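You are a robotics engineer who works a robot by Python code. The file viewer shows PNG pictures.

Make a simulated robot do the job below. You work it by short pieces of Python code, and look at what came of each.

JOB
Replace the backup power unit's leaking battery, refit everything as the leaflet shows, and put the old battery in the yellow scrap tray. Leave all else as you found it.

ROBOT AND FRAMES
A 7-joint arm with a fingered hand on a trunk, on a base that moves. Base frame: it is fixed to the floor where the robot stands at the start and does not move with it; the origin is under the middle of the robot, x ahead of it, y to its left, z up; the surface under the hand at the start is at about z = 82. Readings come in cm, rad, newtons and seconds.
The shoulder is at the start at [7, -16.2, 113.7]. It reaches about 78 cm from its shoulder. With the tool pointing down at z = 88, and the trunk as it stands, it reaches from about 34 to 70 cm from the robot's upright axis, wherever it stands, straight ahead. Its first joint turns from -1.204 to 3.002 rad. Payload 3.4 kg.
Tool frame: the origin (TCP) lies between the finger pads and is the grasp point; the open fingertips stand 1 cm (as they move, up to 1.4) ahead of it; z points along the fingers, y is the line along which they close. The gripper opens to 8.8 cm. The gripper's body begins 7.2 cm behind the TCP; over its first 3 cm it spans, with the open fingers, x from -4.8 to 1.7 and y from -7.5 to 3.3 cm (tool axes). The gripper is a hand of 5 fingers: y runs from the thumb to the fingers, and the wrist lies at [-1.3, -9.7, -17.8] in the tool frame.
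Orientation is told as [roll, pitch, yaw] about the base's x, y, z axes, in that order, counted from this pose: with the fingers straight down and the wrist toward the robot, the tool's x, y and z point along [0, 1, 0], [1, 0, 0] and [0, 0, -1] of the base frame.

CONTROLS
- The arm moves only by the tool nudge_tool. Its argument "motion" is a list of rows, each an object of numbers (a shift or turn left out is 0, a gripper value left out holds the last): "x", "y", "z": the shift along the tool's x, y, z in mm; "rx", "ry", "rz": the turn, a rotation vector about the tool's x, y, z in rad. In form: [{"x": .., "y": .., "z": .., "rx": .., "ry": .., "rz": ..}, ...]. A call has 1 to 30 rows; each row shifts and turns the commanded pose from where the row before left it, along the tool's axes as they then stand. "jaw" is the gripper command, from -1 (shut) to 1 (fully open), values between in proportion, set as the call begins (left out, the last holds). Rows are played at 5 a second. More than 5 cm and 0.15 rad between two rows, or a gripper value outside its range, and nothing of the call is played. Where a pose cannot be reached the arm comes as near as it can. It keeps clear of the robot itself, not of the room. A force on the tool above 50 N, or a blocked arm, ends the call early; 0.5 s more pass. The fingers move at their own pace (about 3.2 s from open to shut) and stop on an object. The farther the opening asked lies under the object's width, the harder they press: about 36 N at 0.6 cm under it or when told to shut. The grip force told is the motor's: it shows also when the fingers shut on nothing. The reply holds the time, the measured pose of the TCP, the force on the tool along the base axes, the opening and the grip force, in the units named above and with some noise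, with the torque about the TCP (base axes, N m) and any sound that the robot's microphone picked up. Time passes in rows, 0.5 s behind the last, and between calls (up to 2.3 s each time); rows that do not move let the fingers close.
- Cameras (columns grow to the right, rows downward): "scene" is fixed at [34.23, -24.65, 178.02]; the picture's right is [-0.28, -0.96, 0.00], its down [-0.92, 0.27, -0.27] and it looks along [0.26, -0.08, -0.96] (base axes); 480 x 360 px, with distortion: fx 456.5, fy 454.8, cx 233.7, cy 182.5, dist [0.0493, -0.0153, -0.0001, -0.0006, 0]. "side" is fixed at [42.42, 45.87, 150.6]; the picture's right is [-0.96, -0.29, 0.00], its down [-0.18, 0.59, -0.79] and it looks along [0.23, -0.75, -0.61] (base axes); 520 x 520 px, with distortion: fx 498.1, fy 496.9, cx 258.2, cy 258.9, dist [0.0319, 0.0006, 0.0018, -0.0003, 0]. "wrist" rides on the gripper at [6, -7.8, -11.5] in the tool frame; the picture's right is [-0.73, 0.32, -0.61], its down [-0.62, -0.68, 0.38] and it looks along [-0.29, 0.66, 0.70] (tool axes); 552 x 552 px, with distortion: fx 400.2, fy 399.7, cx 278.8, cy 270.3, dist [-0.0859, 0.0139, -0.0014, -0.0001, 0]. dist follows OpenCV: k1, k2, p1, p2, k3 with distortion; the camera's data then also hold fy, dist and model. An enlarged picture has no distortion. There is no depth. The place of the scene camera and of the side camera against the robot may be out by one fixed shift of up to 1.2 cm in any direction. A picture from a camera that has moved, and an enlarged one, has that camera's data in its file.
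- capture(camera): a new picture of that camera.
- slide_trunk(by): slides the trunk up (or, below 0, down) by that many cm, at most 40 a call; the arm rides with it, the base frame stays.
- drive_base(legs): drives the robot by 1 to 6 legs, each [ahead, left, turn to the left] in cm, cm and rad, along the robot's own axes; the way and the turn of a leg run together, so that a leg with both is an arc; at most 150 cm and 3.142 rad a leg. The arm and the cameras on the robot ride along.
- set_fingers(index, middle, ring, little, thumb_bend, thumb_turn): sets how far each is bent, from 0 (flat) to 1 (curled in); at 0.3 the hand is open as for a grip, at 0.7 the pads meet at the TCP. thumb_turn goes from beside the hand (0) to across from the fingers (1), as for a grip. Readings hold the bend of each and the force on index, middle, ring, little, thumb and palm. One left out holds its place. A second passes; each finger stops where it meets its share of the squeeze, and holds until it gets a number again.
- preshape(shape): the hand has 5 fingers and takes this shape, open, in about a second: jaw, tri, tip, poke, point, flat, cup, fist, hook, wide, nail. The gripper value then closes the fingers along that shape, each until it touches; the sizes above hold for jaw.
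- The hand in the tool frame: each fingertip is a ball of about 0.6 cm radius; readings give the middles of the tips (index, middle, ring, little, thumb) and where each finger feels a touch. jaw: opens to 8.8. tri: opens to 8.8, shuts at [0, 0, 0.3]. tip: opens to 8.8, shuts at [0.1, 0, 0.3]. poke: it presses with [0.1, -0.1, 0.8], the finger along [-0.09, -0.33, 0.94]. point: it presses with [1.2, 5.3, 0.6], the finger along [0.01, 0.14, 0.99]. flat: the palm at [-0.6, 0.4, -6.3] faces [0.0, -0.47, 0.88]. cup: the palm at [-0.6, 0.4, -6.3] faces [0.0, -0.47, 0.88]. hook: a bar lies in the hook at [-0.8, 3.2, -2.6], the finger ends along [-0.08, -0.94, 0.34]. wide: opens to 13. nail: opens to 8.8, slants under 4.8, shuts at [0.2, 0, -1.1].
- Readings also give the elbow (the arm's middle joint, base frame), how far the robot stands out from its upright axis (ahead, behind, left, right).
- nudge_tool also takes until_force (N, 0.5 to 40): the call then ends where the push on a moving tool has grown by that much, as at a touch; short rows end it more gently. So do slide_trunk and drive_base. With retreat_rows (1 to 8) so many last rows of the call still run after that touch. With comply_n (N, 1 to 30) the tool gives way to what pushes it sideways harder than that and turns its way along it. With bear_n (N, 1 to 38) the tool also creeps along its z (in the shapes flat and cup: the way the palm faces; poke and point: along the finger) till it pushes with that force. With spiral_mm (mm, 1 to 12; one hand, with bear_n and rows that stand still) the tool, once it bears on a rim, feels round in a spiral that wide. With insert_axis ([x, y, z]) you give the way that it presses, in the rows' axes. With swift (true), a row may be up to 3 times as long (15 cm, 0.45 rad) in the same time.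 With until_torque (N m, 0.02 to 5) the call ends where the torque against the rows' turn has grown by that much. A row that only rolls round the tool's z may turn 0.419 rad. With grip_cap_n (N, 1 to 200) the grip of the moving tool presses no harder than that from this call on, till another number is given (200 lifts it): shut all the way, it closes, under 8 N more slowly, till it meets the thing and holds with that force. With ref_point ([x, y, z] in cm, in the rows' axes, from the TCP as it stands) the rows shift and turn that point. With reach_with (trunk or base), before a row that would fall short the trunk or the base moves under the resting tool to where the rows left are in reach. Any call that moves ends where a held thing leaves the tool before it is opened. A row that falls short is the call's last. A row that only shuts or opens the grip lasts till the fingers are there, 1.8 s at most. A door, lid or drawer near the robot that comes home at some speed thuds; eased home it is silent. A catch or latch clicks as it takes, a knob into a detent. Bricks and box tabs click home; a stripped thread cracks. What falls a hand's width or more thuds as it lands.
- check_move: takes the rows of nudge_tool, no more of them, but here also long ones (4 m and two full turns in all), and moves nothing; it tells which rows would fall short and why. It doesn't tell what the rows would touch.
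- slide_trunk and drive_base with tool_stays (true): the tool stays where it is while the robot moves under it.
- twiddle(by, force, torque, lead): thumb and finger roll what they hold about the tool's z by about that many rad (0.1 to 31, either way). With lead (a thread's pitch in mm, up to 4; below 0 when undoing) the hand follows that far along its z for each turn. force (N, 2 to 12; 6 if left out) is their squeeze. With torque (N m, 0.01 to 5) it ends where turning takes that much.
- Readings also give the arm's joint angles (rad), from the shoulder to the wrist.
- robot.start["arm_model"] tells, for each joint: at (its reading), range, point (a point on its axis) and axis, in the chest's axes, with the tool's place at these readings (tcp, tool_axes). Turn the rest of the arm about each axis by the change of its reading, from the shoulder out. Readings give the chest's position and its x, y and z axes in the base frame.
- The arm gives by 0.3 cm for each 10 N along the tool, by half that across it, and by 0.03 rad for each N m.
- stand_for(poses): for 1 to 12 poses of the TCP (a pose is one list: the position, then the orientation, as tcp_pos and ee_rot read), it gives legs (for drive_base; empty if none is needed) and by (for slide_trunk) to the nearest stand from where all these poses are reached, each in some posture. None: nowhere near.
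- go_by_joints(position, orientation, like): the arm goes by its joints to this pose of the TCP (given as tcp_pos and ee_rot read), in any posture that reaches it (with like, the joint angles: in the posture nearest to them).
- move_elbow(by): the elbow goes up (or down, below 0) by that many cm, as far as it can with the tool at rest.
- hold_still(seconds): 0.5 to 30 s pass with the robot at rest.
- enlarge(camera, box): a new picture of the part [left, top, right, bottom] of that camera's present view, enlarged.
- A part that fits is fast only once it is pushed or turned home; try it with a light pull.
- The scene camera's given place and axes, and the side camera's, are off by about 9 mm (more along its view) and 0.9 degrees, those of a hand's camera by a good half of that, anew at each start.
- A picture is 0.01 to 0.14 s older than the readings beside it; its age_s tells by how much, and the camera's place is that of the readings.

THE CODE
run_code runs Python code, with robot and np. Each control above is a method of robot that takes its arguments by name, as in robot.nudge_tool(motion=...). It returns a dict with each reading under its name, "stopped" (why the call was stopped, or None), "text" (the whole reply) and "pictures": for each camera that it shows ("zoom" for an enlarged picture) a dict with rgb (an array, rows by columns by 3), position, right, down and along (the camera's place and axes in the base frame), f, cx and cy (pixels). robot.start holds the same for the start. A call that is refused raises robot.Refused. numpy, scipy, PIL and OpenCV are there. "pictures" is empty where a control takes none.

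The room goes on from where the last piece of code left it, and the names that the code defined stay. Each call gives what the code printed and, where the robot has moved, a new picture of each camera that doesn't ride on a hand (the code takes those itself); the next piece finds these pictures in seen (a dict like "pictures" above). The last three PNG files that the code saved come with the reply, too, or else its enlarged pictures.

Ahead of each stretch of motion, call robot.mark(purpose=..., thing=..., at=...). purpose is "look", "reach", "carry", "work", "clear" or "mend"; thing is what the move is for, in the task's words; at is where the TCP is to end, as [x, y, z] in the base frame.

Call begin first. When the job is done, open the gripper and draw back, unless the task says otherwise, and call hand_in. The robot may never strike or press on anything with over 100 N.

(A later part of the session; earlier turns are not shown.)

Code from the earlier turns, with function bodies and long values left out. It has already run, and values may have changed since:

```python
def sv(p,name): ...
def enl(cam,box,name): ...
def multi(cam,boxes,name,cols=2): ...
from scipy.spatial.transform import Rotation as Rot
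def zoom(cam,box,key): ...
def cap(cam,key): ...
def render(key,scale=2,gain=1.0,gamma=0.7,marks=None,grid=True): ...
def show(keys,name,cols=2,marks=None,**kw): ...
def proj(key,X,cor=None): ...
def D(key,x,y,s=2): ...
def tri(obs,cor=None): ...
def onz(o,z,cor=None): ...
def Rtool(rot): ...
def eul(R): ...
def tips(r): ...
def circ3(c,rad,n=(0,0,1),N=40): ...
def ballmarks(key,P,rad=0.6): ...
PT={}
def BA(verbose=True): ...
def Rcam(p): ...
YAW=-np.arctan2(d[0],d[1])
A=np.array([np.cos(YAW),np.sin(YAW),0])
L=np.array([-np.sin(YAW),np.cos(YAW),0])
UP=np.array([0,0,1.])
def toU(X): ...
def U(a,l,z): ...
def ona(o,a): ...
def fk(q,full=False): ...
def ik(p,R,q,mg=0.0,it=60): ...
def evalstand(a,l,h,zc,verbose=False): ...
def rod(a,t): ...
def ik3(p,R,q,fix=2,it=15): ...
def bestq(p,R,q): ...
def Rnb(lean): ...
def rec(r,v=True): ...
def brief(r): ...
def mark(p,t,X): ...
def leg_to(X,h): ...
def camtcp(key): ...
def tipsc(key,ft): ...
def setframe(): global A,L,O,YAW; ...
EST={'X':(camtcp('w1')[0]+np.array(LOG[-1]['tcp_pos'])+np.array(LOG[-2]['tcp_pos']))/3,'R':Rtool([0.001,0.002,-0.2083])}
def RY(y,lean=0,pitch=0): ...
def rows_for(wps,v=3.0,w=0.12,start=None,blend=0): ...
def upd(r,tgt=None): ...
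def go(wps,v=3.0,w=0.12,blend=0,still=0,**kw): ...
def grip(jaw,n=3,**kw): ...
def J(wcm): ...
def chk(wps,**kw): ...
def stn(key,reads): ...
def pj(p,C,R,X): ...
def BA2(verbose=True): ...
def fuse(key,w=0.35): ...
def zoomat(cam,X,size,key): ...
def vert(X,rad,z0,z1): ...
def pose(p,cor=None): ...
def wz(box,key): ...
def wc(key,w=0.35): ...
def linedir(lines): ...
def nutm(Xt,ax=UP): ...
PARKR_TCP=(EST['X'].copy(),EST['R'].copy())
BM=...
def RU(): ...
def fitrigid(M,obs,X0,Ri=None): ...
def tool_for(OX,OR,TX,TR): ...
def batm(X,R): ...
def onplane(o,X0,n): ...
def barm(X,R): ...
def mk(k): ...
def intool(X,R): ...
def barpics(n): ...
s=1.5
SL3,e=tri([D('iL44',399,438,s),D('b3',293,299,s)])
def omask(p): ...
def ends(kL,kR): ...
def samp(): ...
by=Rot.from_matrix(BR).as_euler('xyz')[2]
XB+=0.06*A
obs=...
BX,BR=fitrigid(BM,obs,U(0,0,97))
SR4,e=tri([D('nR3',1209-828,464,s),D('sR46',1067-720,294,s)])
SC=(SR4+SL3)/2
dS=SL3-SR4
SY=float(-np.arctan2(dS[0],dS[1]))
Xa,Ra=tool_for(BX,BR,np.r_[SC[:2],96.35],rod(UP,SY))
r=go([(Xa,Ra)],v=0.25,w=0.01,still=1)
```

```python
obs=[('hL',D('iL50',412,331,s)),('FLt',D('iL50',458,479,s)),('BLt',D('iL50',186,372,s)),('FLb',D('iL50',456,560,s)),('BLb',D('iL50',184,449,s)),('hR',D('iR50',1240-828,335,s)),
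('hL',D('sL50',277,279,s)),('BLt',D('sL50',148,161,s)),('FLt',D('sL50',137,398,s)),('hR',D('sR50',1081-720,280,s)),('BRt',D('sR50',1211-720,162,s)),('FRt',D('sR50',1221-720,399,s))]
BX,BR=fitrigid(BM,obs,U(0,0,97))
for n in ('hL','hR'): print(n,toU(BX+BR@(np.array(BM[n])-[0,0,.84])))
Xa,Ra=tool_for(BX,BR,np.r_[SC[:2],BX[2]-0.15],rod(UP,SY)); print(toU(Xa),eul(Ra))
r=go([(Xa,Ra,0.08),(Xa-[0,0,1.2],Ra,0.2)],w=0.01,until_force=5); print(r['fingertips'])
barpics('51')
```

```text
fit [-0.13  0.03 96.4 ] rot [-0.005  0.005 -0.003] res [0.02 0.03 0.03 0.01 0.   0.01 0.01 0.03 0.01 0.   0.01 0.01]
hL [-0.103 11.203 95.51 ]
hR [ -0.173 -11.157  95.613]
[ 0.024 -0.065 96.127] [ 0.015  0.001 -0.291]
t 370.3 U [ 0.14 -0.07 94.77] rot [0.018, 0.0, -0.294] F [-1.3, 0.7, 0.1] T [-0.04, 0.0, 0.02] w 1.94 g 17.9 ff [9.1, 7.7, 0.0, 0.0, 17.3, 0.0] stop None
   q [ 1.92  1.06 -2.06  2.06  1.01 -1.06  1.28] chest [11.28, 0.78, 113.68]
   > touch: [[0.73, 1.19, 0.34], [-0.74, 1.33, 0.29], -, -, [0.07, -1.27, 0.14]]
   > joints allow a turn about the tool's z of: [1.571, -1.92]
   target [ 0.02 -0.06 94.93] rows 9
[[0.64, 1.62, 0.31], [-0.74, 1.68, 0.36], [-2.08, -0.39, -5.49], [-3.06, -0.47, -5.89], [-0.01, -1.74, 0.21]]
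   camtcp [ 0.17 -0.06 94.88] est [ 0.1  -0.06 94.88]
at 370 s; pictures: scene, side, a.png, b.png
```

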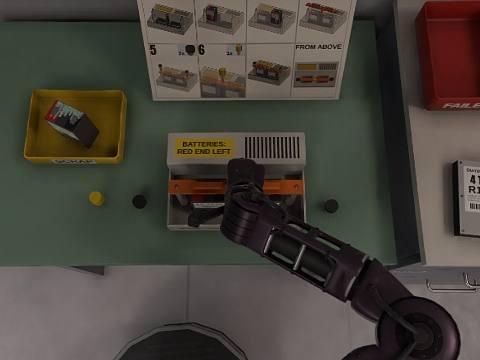

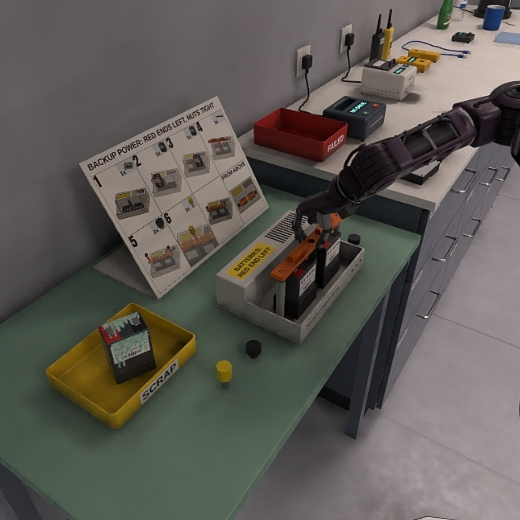

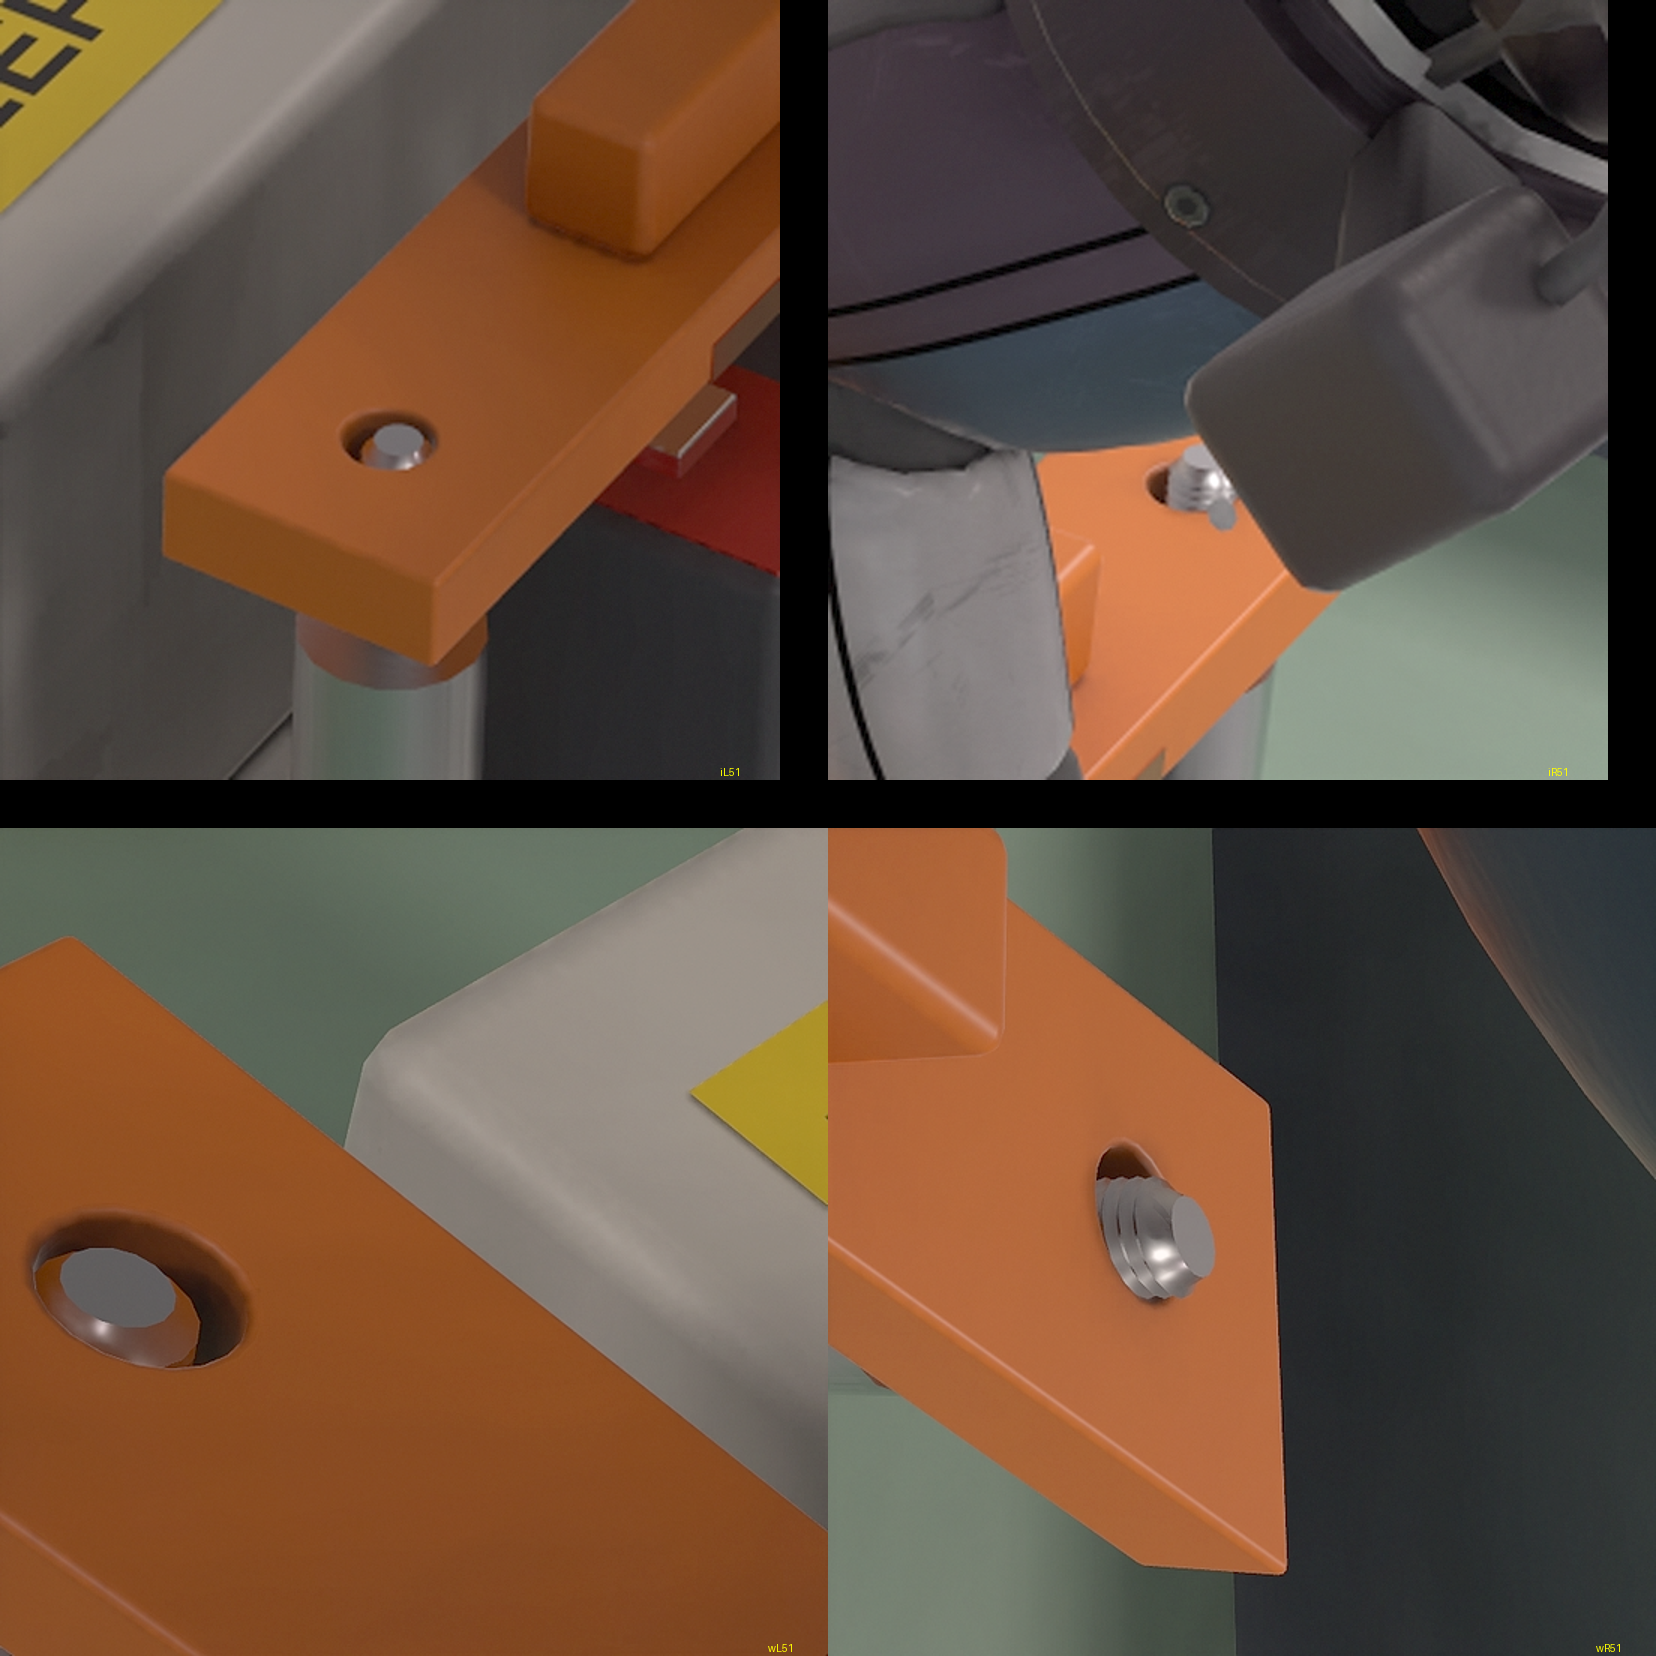

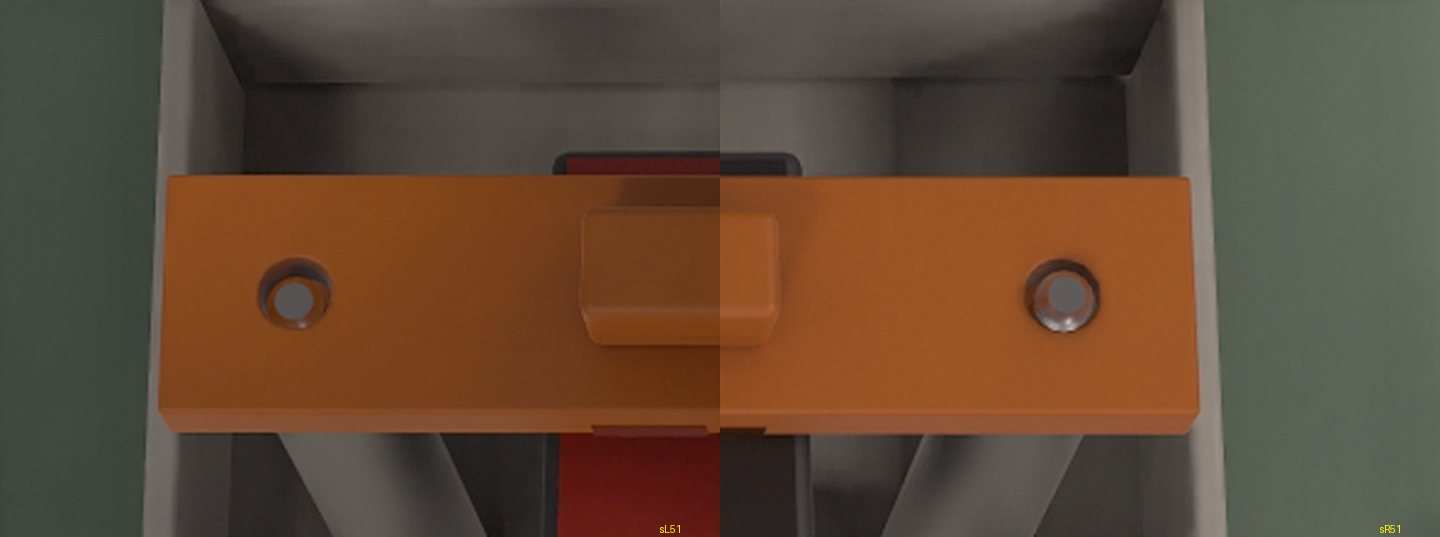

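```python
X0=EST['X'].copy(); Rr=rod(A,-0.012)@EST['R']
r=go([(X0-0.11*A-[0,0,0.4],Rr,0.2),(X0-0.11*A-[0,0,1.3],Rr,0.12)],until_force=5)
mark('clear','orange clamp bar',U(0,0,98))
r=grip(J(4.0),n=2)
barpics('52'); zoom('side',[250,190,370,310],'g11'); show('g11','a.png',grid=False,marks=lambda k:[proj(k,PT[n]) for n in ('barFLtop','barFRtop','hole')])
```

```text
t 373.0 U [ 0.16 -0.14 93.91] rot [0.002, -0.003, -0.296] F [1.2, -0.8, 2.1] T [0.0, -0.02, 0.0] w 1.89 g 18.4 ff [9.8, 7.5, 0.1, 0.0, 16.7, 0.0] stop stopped in row 11: the force on the tool changed by as much as was asked; the commanded pose now lies on the row's line, as far along as the tool got
   q [ 1.9   1.05 -2.06  2.06  0.98 -1.06  1.3 ] chest [11.3, 0.76, 113.68]
   > touch: [[0.75, 1.33, 0.36], [-0.73, 1.3, 0.44], -, -, [0.0, -1.29, 0.21]]
   > joints allow a turn about the tool's z of: [1.571, -2.094]
   > stopped in row 11: the force on the tool changed by as much as was asked; the commanded pose now lies on the row's line, as far along as the tool got
   target [-0.01 -0.06 93.58] rows 11
t 374.7 U [ 0.12 -0.16 93.75] rot [0.002, -0.001, -0.296] F [-0.4, 0.7, 0.4] T [0.0, 0.0, 0.0] w 3.98 g 0.1 ff [0.1, 0.0, 0.1, 0.0, 0.1, 0.0] stop None
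   q [ 1.9   1.05 -2.06  2.06  0.98 -1.06  1.31] chest [11.31, 0.76, 113.68]
   > mean force: [0.05, -0.28, 0.58]
   > joints allow a turn about the tool's z of: [1.571, -2.094]
   tips [[0.7, 2.62, 0.33], [-0.7, 2.59, 0.39], [-2.17, -0.72, -4.62], [-3.18, -0.7, -5.36], [-0.02, -2.74, 0.33]]
   camtcp [ 0.09 -0.   93.91] est [ 0.12 -0.1  93.88]
at 375 s; pictures: scene, side, b.png, a.png
```

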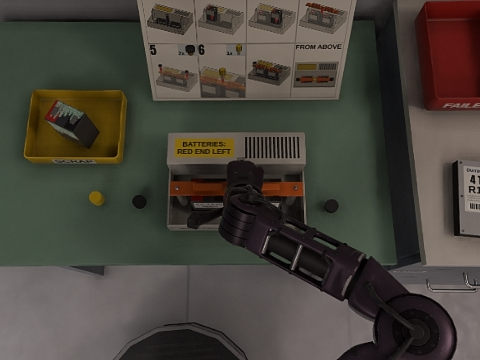

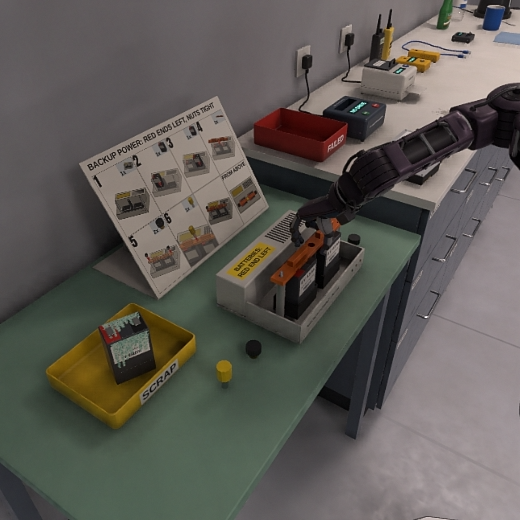

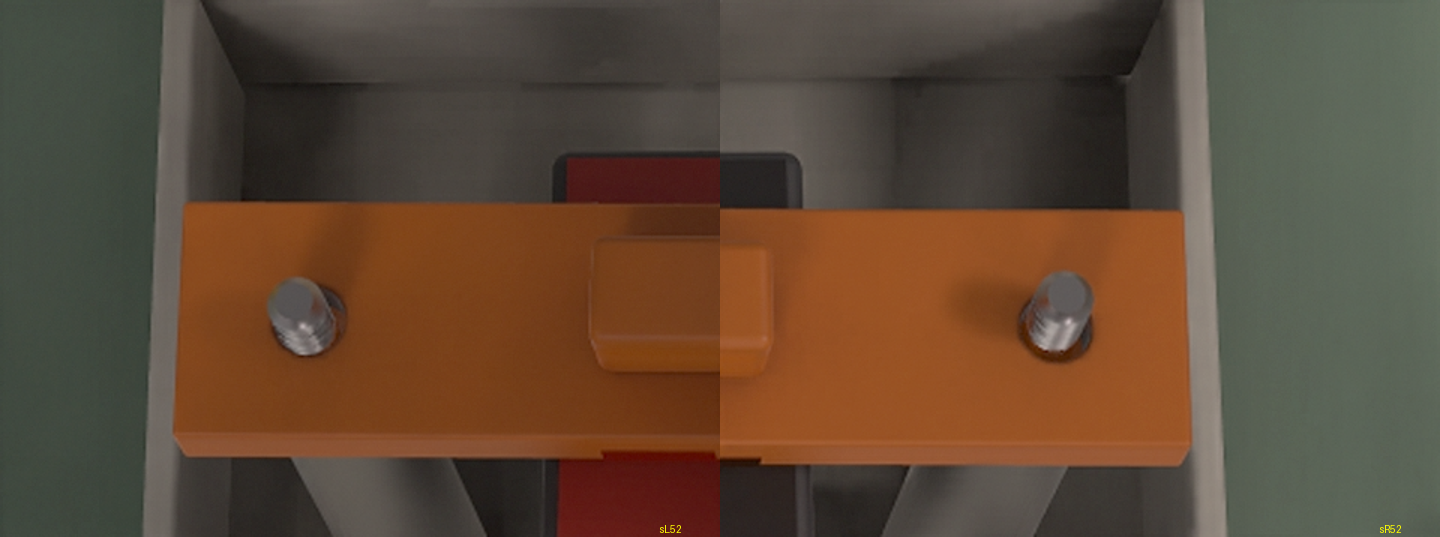

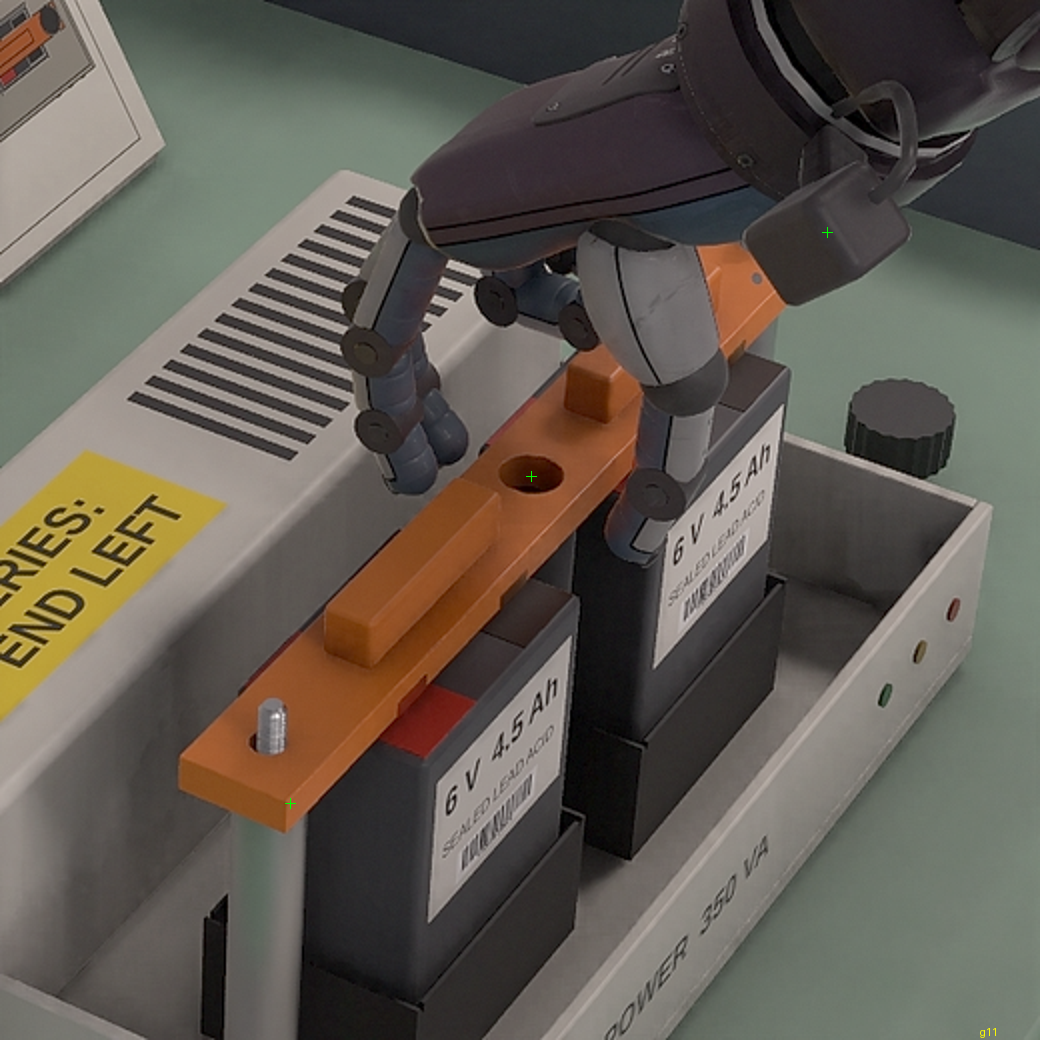

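```python
XN=PARKR_TCP[0]+PARKR_TCP[1]@[-0.22,0.03,0]; XN[2]=84.12
zoomat('scene',XN,30,'nr_s'); zoomat('side',XN,30,'nr_i')
mark('reach','right thumb nut',XN); u=toU(EST['X']); un=toU(XN)
r=go([(U(u[0],u[1],97.5),RY(YAW),1.8),(U(0,-4,99.3),),(U(-0.5,-15,99.3),),(U(un[0],un[1],95.5),),(U(un[0],un[1],88),)],v=3.5,blend=1)
r=rec(robot.preshape(shape='tip'),False); upd(r,(EST['X'],EST['R'])); wc('w53')
r=go([(XN,RY(YAW))],v=0.7,jaw=J(4.2),until_force=5); print(r['fingertips'])
wc('w54'); wz([215,255,375,415],'w54z')
show(['w9z','w54z','nr_s','nr_i'],'a.png',scale=1.5,grid=False,marks=lambda k:[proj(k,circ3(XN+[0,0,0.45]-0.1*A,1.42))] if k.startswith('nr') else [])
```

```text
t 378.0 U [ -1.19 -19.97  87.92] rot [-0.001, 0.003, -0.279] F [0.2, -0.1, -0.2] T [-0.07, 0.01, 0.0] w 3.98 g 0.1 ff [0.0, 0.1, 0.0, 0.0, 0.1, 0.0] stop None
   q [ 1.76  1.45 -2.05  1.74  1.2  -0.7   0.56] chest [11.14, 0.74, 113.73]
   > joints allow a turn about the tool's z of: [1.745, -1.396]
   target [ -1.02 -19.84  88.  ] rows 14
   camtcp [ -1.06 -19.75  87.99] est [ -1.07 -19.84  87.98]
t 380.9 U [ -1.05 -19.95  84.08] rot [-0.001, 0.003, -0.279] F [0.7, -1.0, -0.3] T [0.0, 0.0, -0.03] w 4.17 g 0.0 ff [0.1, 0.1, 0.0, 0.1, 0.0, 0.0] stop None
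   q [ 1.65  1.4  -2.08  1.68  1.13 -0.57  0.64] chest [11.17, 0.74, 113.73]
   > joints allow a turn about the tool's z of: [2.094, 0.0]
   target [ -1.02 -19.84  84.12] rows 6
[[0.1, 2.66, 0.48], [-0.72, -0.32, -3.88], [-2.17, -0.72, -4.62], [-3.13, -0.74, -5.2], [0.03, -2.79, 0.36]]
   camtcp [ -0.88 -19.92  84.13] est [ -0.97 -19.89  84.11]
at 381 s; pictures: scene, side, a.png
```

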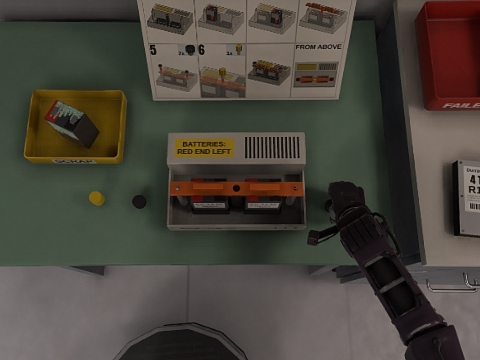

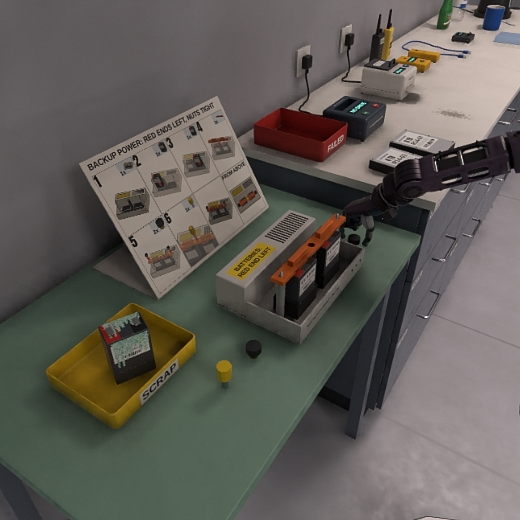

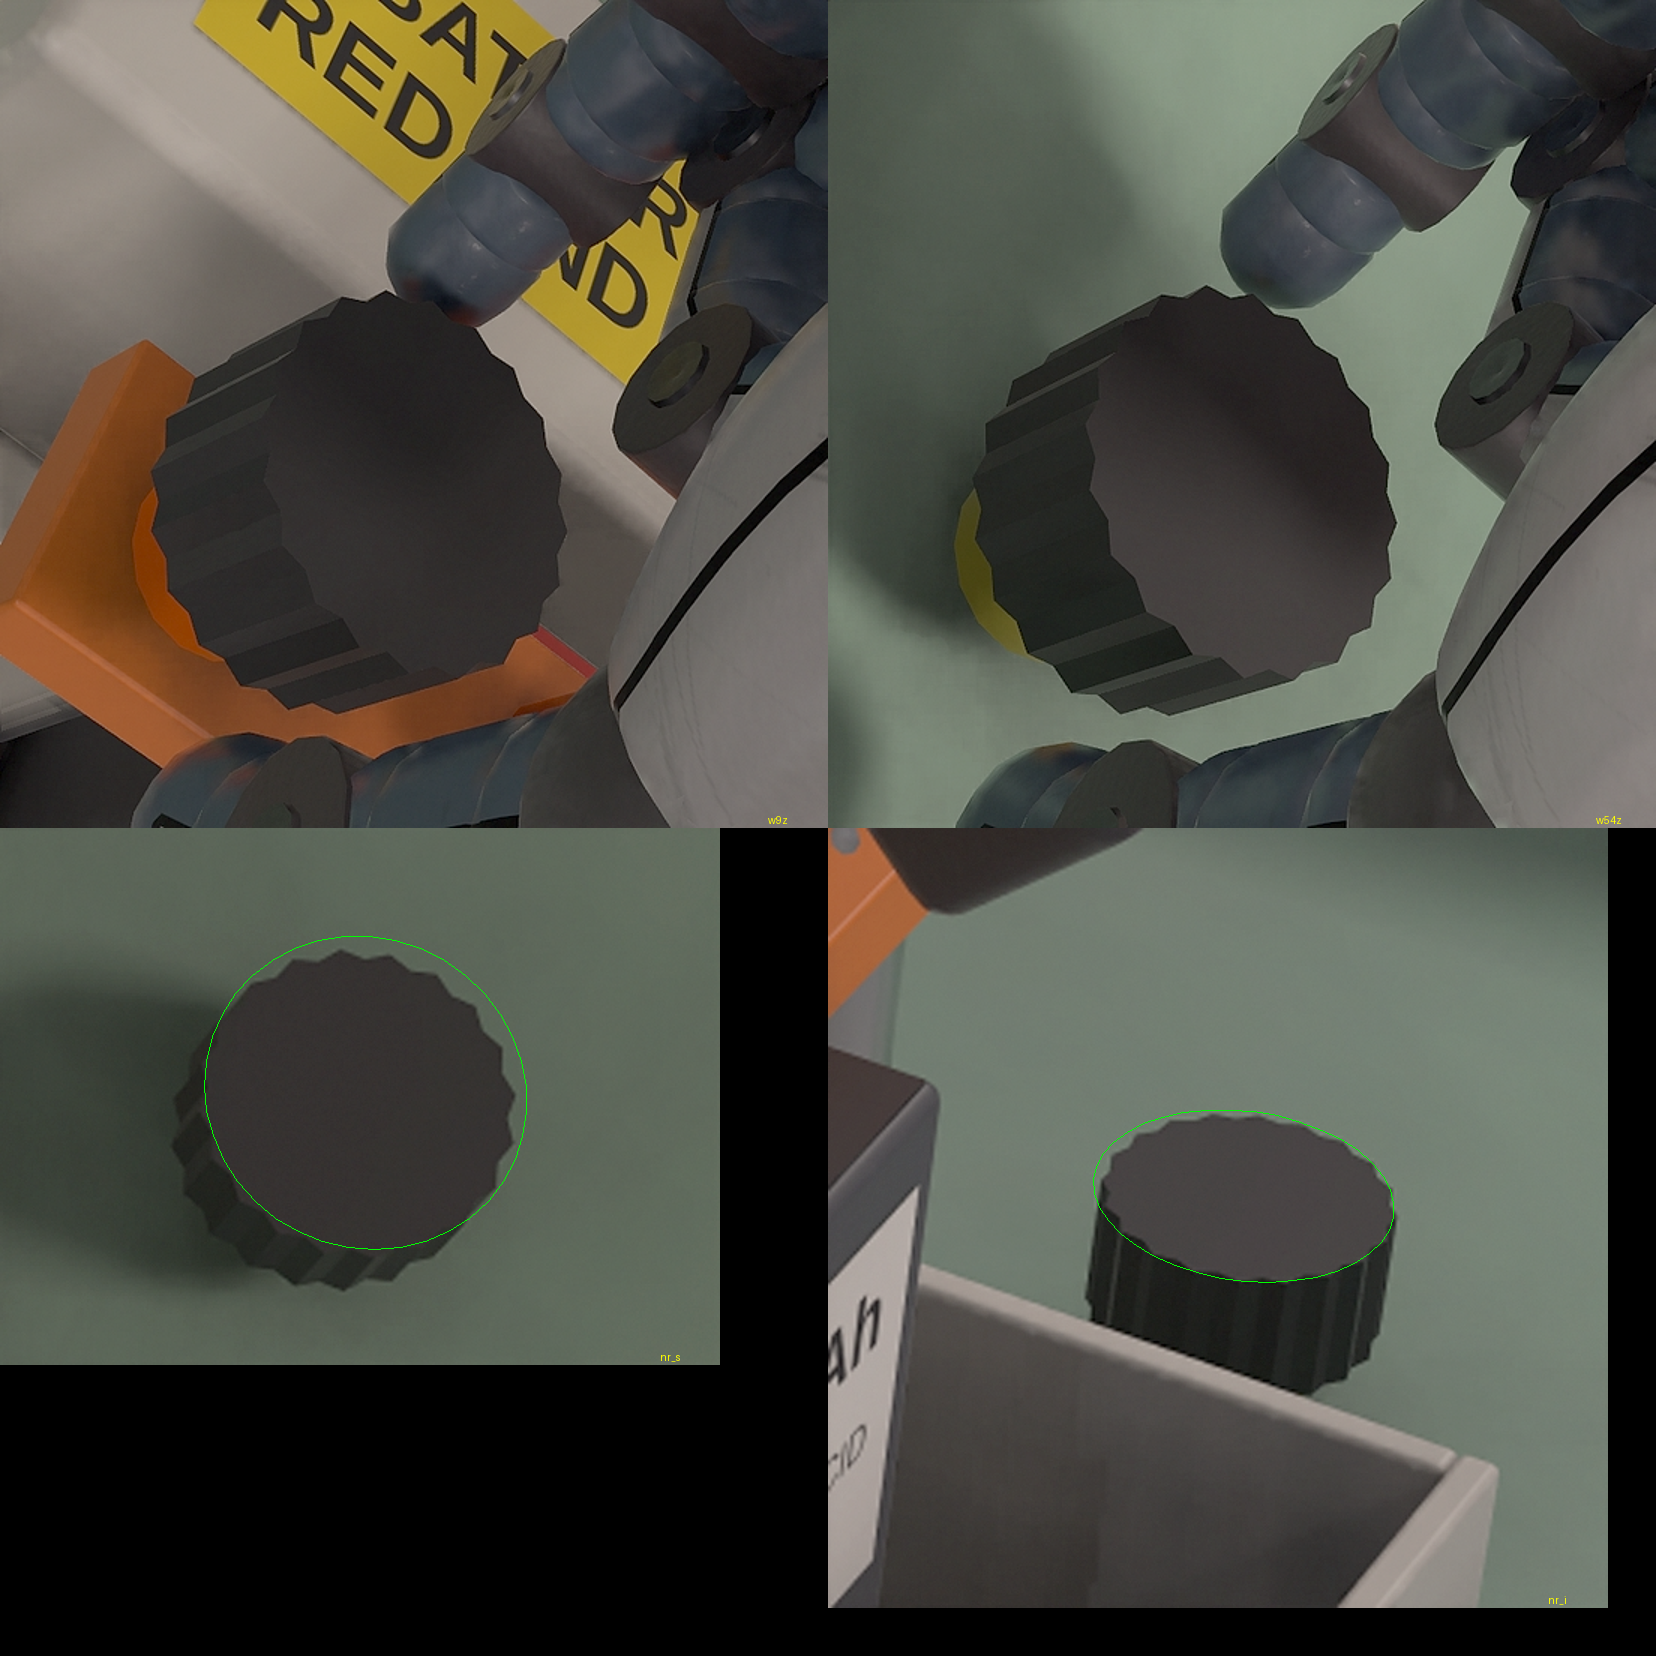

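```python
r=grip(-1,n=5,grip_cap_n=12)
mark('carry','right thumb nut',np.r_[SR4[:2],96.7]); u=toU(EST['X'])
YN=0.6
if r['finger forces'][0]>6 and r['finger forces'][4]>6:
    Xs=np.r_[SR4[:2],97.85]
    wps=[(U(u[0],u[1],86.5),None,1.2),(U(-0.8,-19,96),RY(0.1)),(U(0,-15.5,99.8),RY(0.4)),(Xs+[0,0,1.8]-0.5*L,RY(YN)),(Xs,RY(YN),0.6)]
    r=go(wps,blend=1,still=1)
def nutpics(n,S):
    wc('w'+n); wz([195,265,355,425],'wz'+n); zoomat('side',S+[0,0,1],36,'iz'+n); zoomat('scene',S+[0,0,2],36,'sz'+n)
    show(['wz'+n,'iz'+n,'sz'+n],'a.png',scale=1.5,grid=False,gamma=0.6)
nutpics('55',SR4)
```

```text
t 383.0 U [ -1.06 -19.95  84.11] rot [-0.001, 0.003, -0.277] F [-0.1, -0.1, -0.1] T [0.01, -0.02, 0.03] w 2.2 g 12.4 ff [11.4, 0.0, 0.1, 0.0, 11.2, 0.0] stop None
   q [ 1.66  1.4  -2.08  1.68  1.13 -0.57  0.64] chest [11.16, 0.75, 113.73]
   > mean force: [0.06, -0.1, -0.23]
   > touch: [[0.01, 1.31, 0.31], -, -, -, [0.02, -1.54, 0.19]]
   > joints allow a turn about the tool's z of: [2.094, 0.0]
   tips [[-0.02, 1.6, 0.3], [-0.7, -0.3, -4.83], [-2.04, -0.59, -5.34], [-3.14, -0.69, -5.86], [0.03, -1.94, 0.23]]
t 386.4 U [ -0.04 -11.14  97.91] rot [0.0, -0.005, 0.6] F [-0.6, 0.6, -0.5] T [0.04, -0.02, 0.02] w 2.19 g 11.7 ff [11.0, 0.1, 0.1, 0.0, 10.7, 0.0] stop None
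   q [ 1.88  1.3  -1.9   1.58  2.02 -1.   -0.65] chest [11.2, 0.68, 113.76]
   > touch: [[0.01, 1.34, 0.35], -, -, -, [0.08, -1.48, 0.13]]
   > joints allow a turn about the tool's z of: [2.094, -0.698]
   target [  0.02 -11.18  97.85] rows 16
   camtcp [  0.01 -11.18  97.95] est [  0.01 -11.17  97.9 ]
at 386 s; pictures: scene, side, a.png
```

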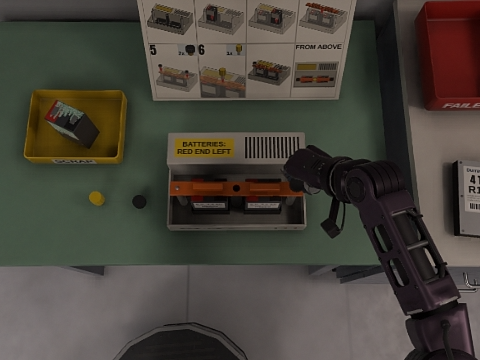

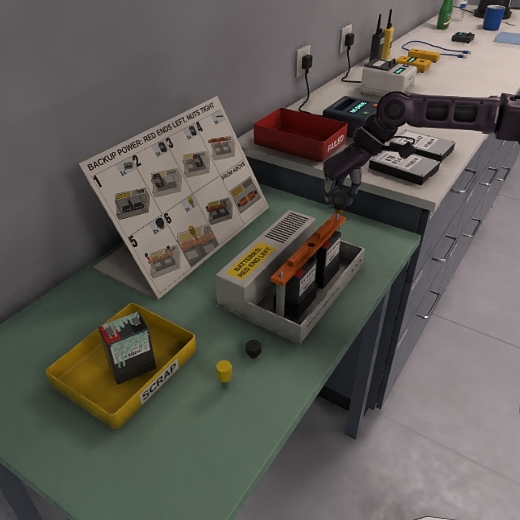

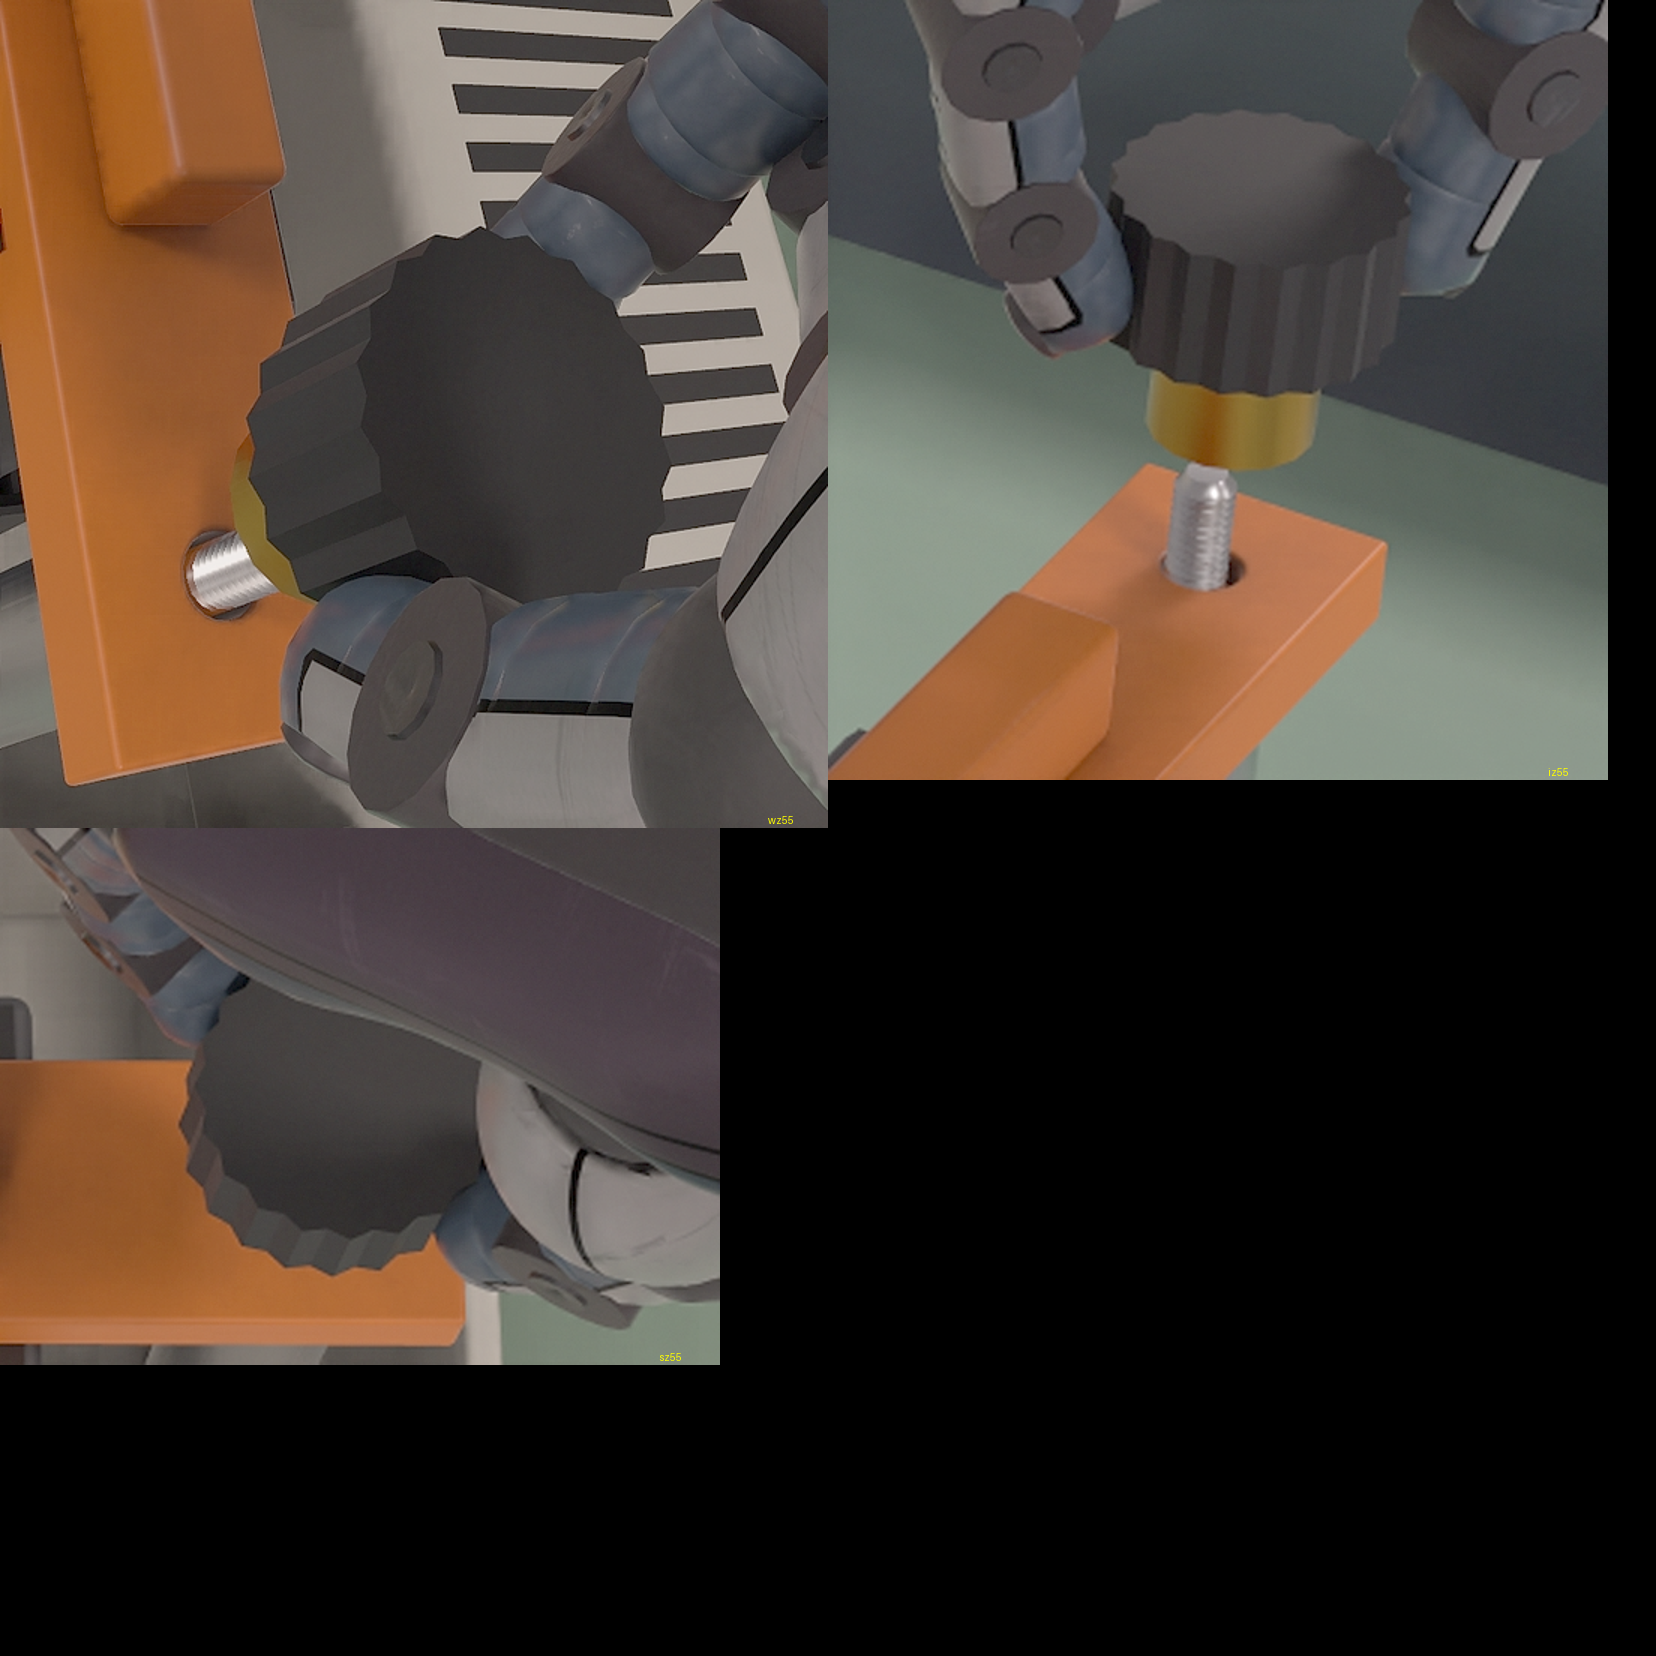

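```python
nt,e=tri([D('iz55',1262-828,188,s),D('sz55',347,258,s)]); print(toU(nt),e)
nt3,e=tri([D('iz55',1262-828,188,s),D('sz55',347,258,s),D('wz55',516,425,s)]); print(toU(nt3),e,EST['R'].T@(nt3-EST['X']))
cb=onz(D('iz55',1231-828,425,s),nt3[2]-2.58); print(toU(cb))
d=SR4-(0.6*nt3+0.4*cb); d[2]=0; print(d)
X0=EST['X']+d
r=go([(X0-[0,0,0.3],None,0.15),(X0-[0,0,1.7],None,0.1)],until_force=3.5)
nutpics('56',SR4)
```

```text
[ -0.254 -10.966  98.482] [0.037 0.037]
[ -0.203 -11.082  98.38 ] [0.041 0.11  0.089] [ 0.217 -0.064 -0.482]
[ -0.224 -11.072  95.8  ]
[ 0.195 -0.163  0.   ]
t 390.3 U [  0.19 -11.1   96.35] rot [-0.001, -0.009, 0.6] F [1.1, -0.6, 2.8] T [0.03, -0.01, -0.05] w 2.25 g 12.5 ff [12.3, 0.1, 0.0, 0.0, 11.5, 0.0] stop None
   q [ 1.83  1.29 -1.9   1.57  2.03 -0.96 -0.68] chest [11.19, 0.71, 113.77]
   > touch: [[-0.04, 1.32, 0.27], -, -, -, [-0.01, -1.4, 0.23]]
   > joints allow a turn about the tool's z of: [2.094, -0.698]
   target [  0.24 -11.27  96.2 ] rows 17
   camtcp [  0.28 -11.3   96.38] est [  0.24 -11.25  96.29]
at 390 s; pictures: scene, side, a.png
```

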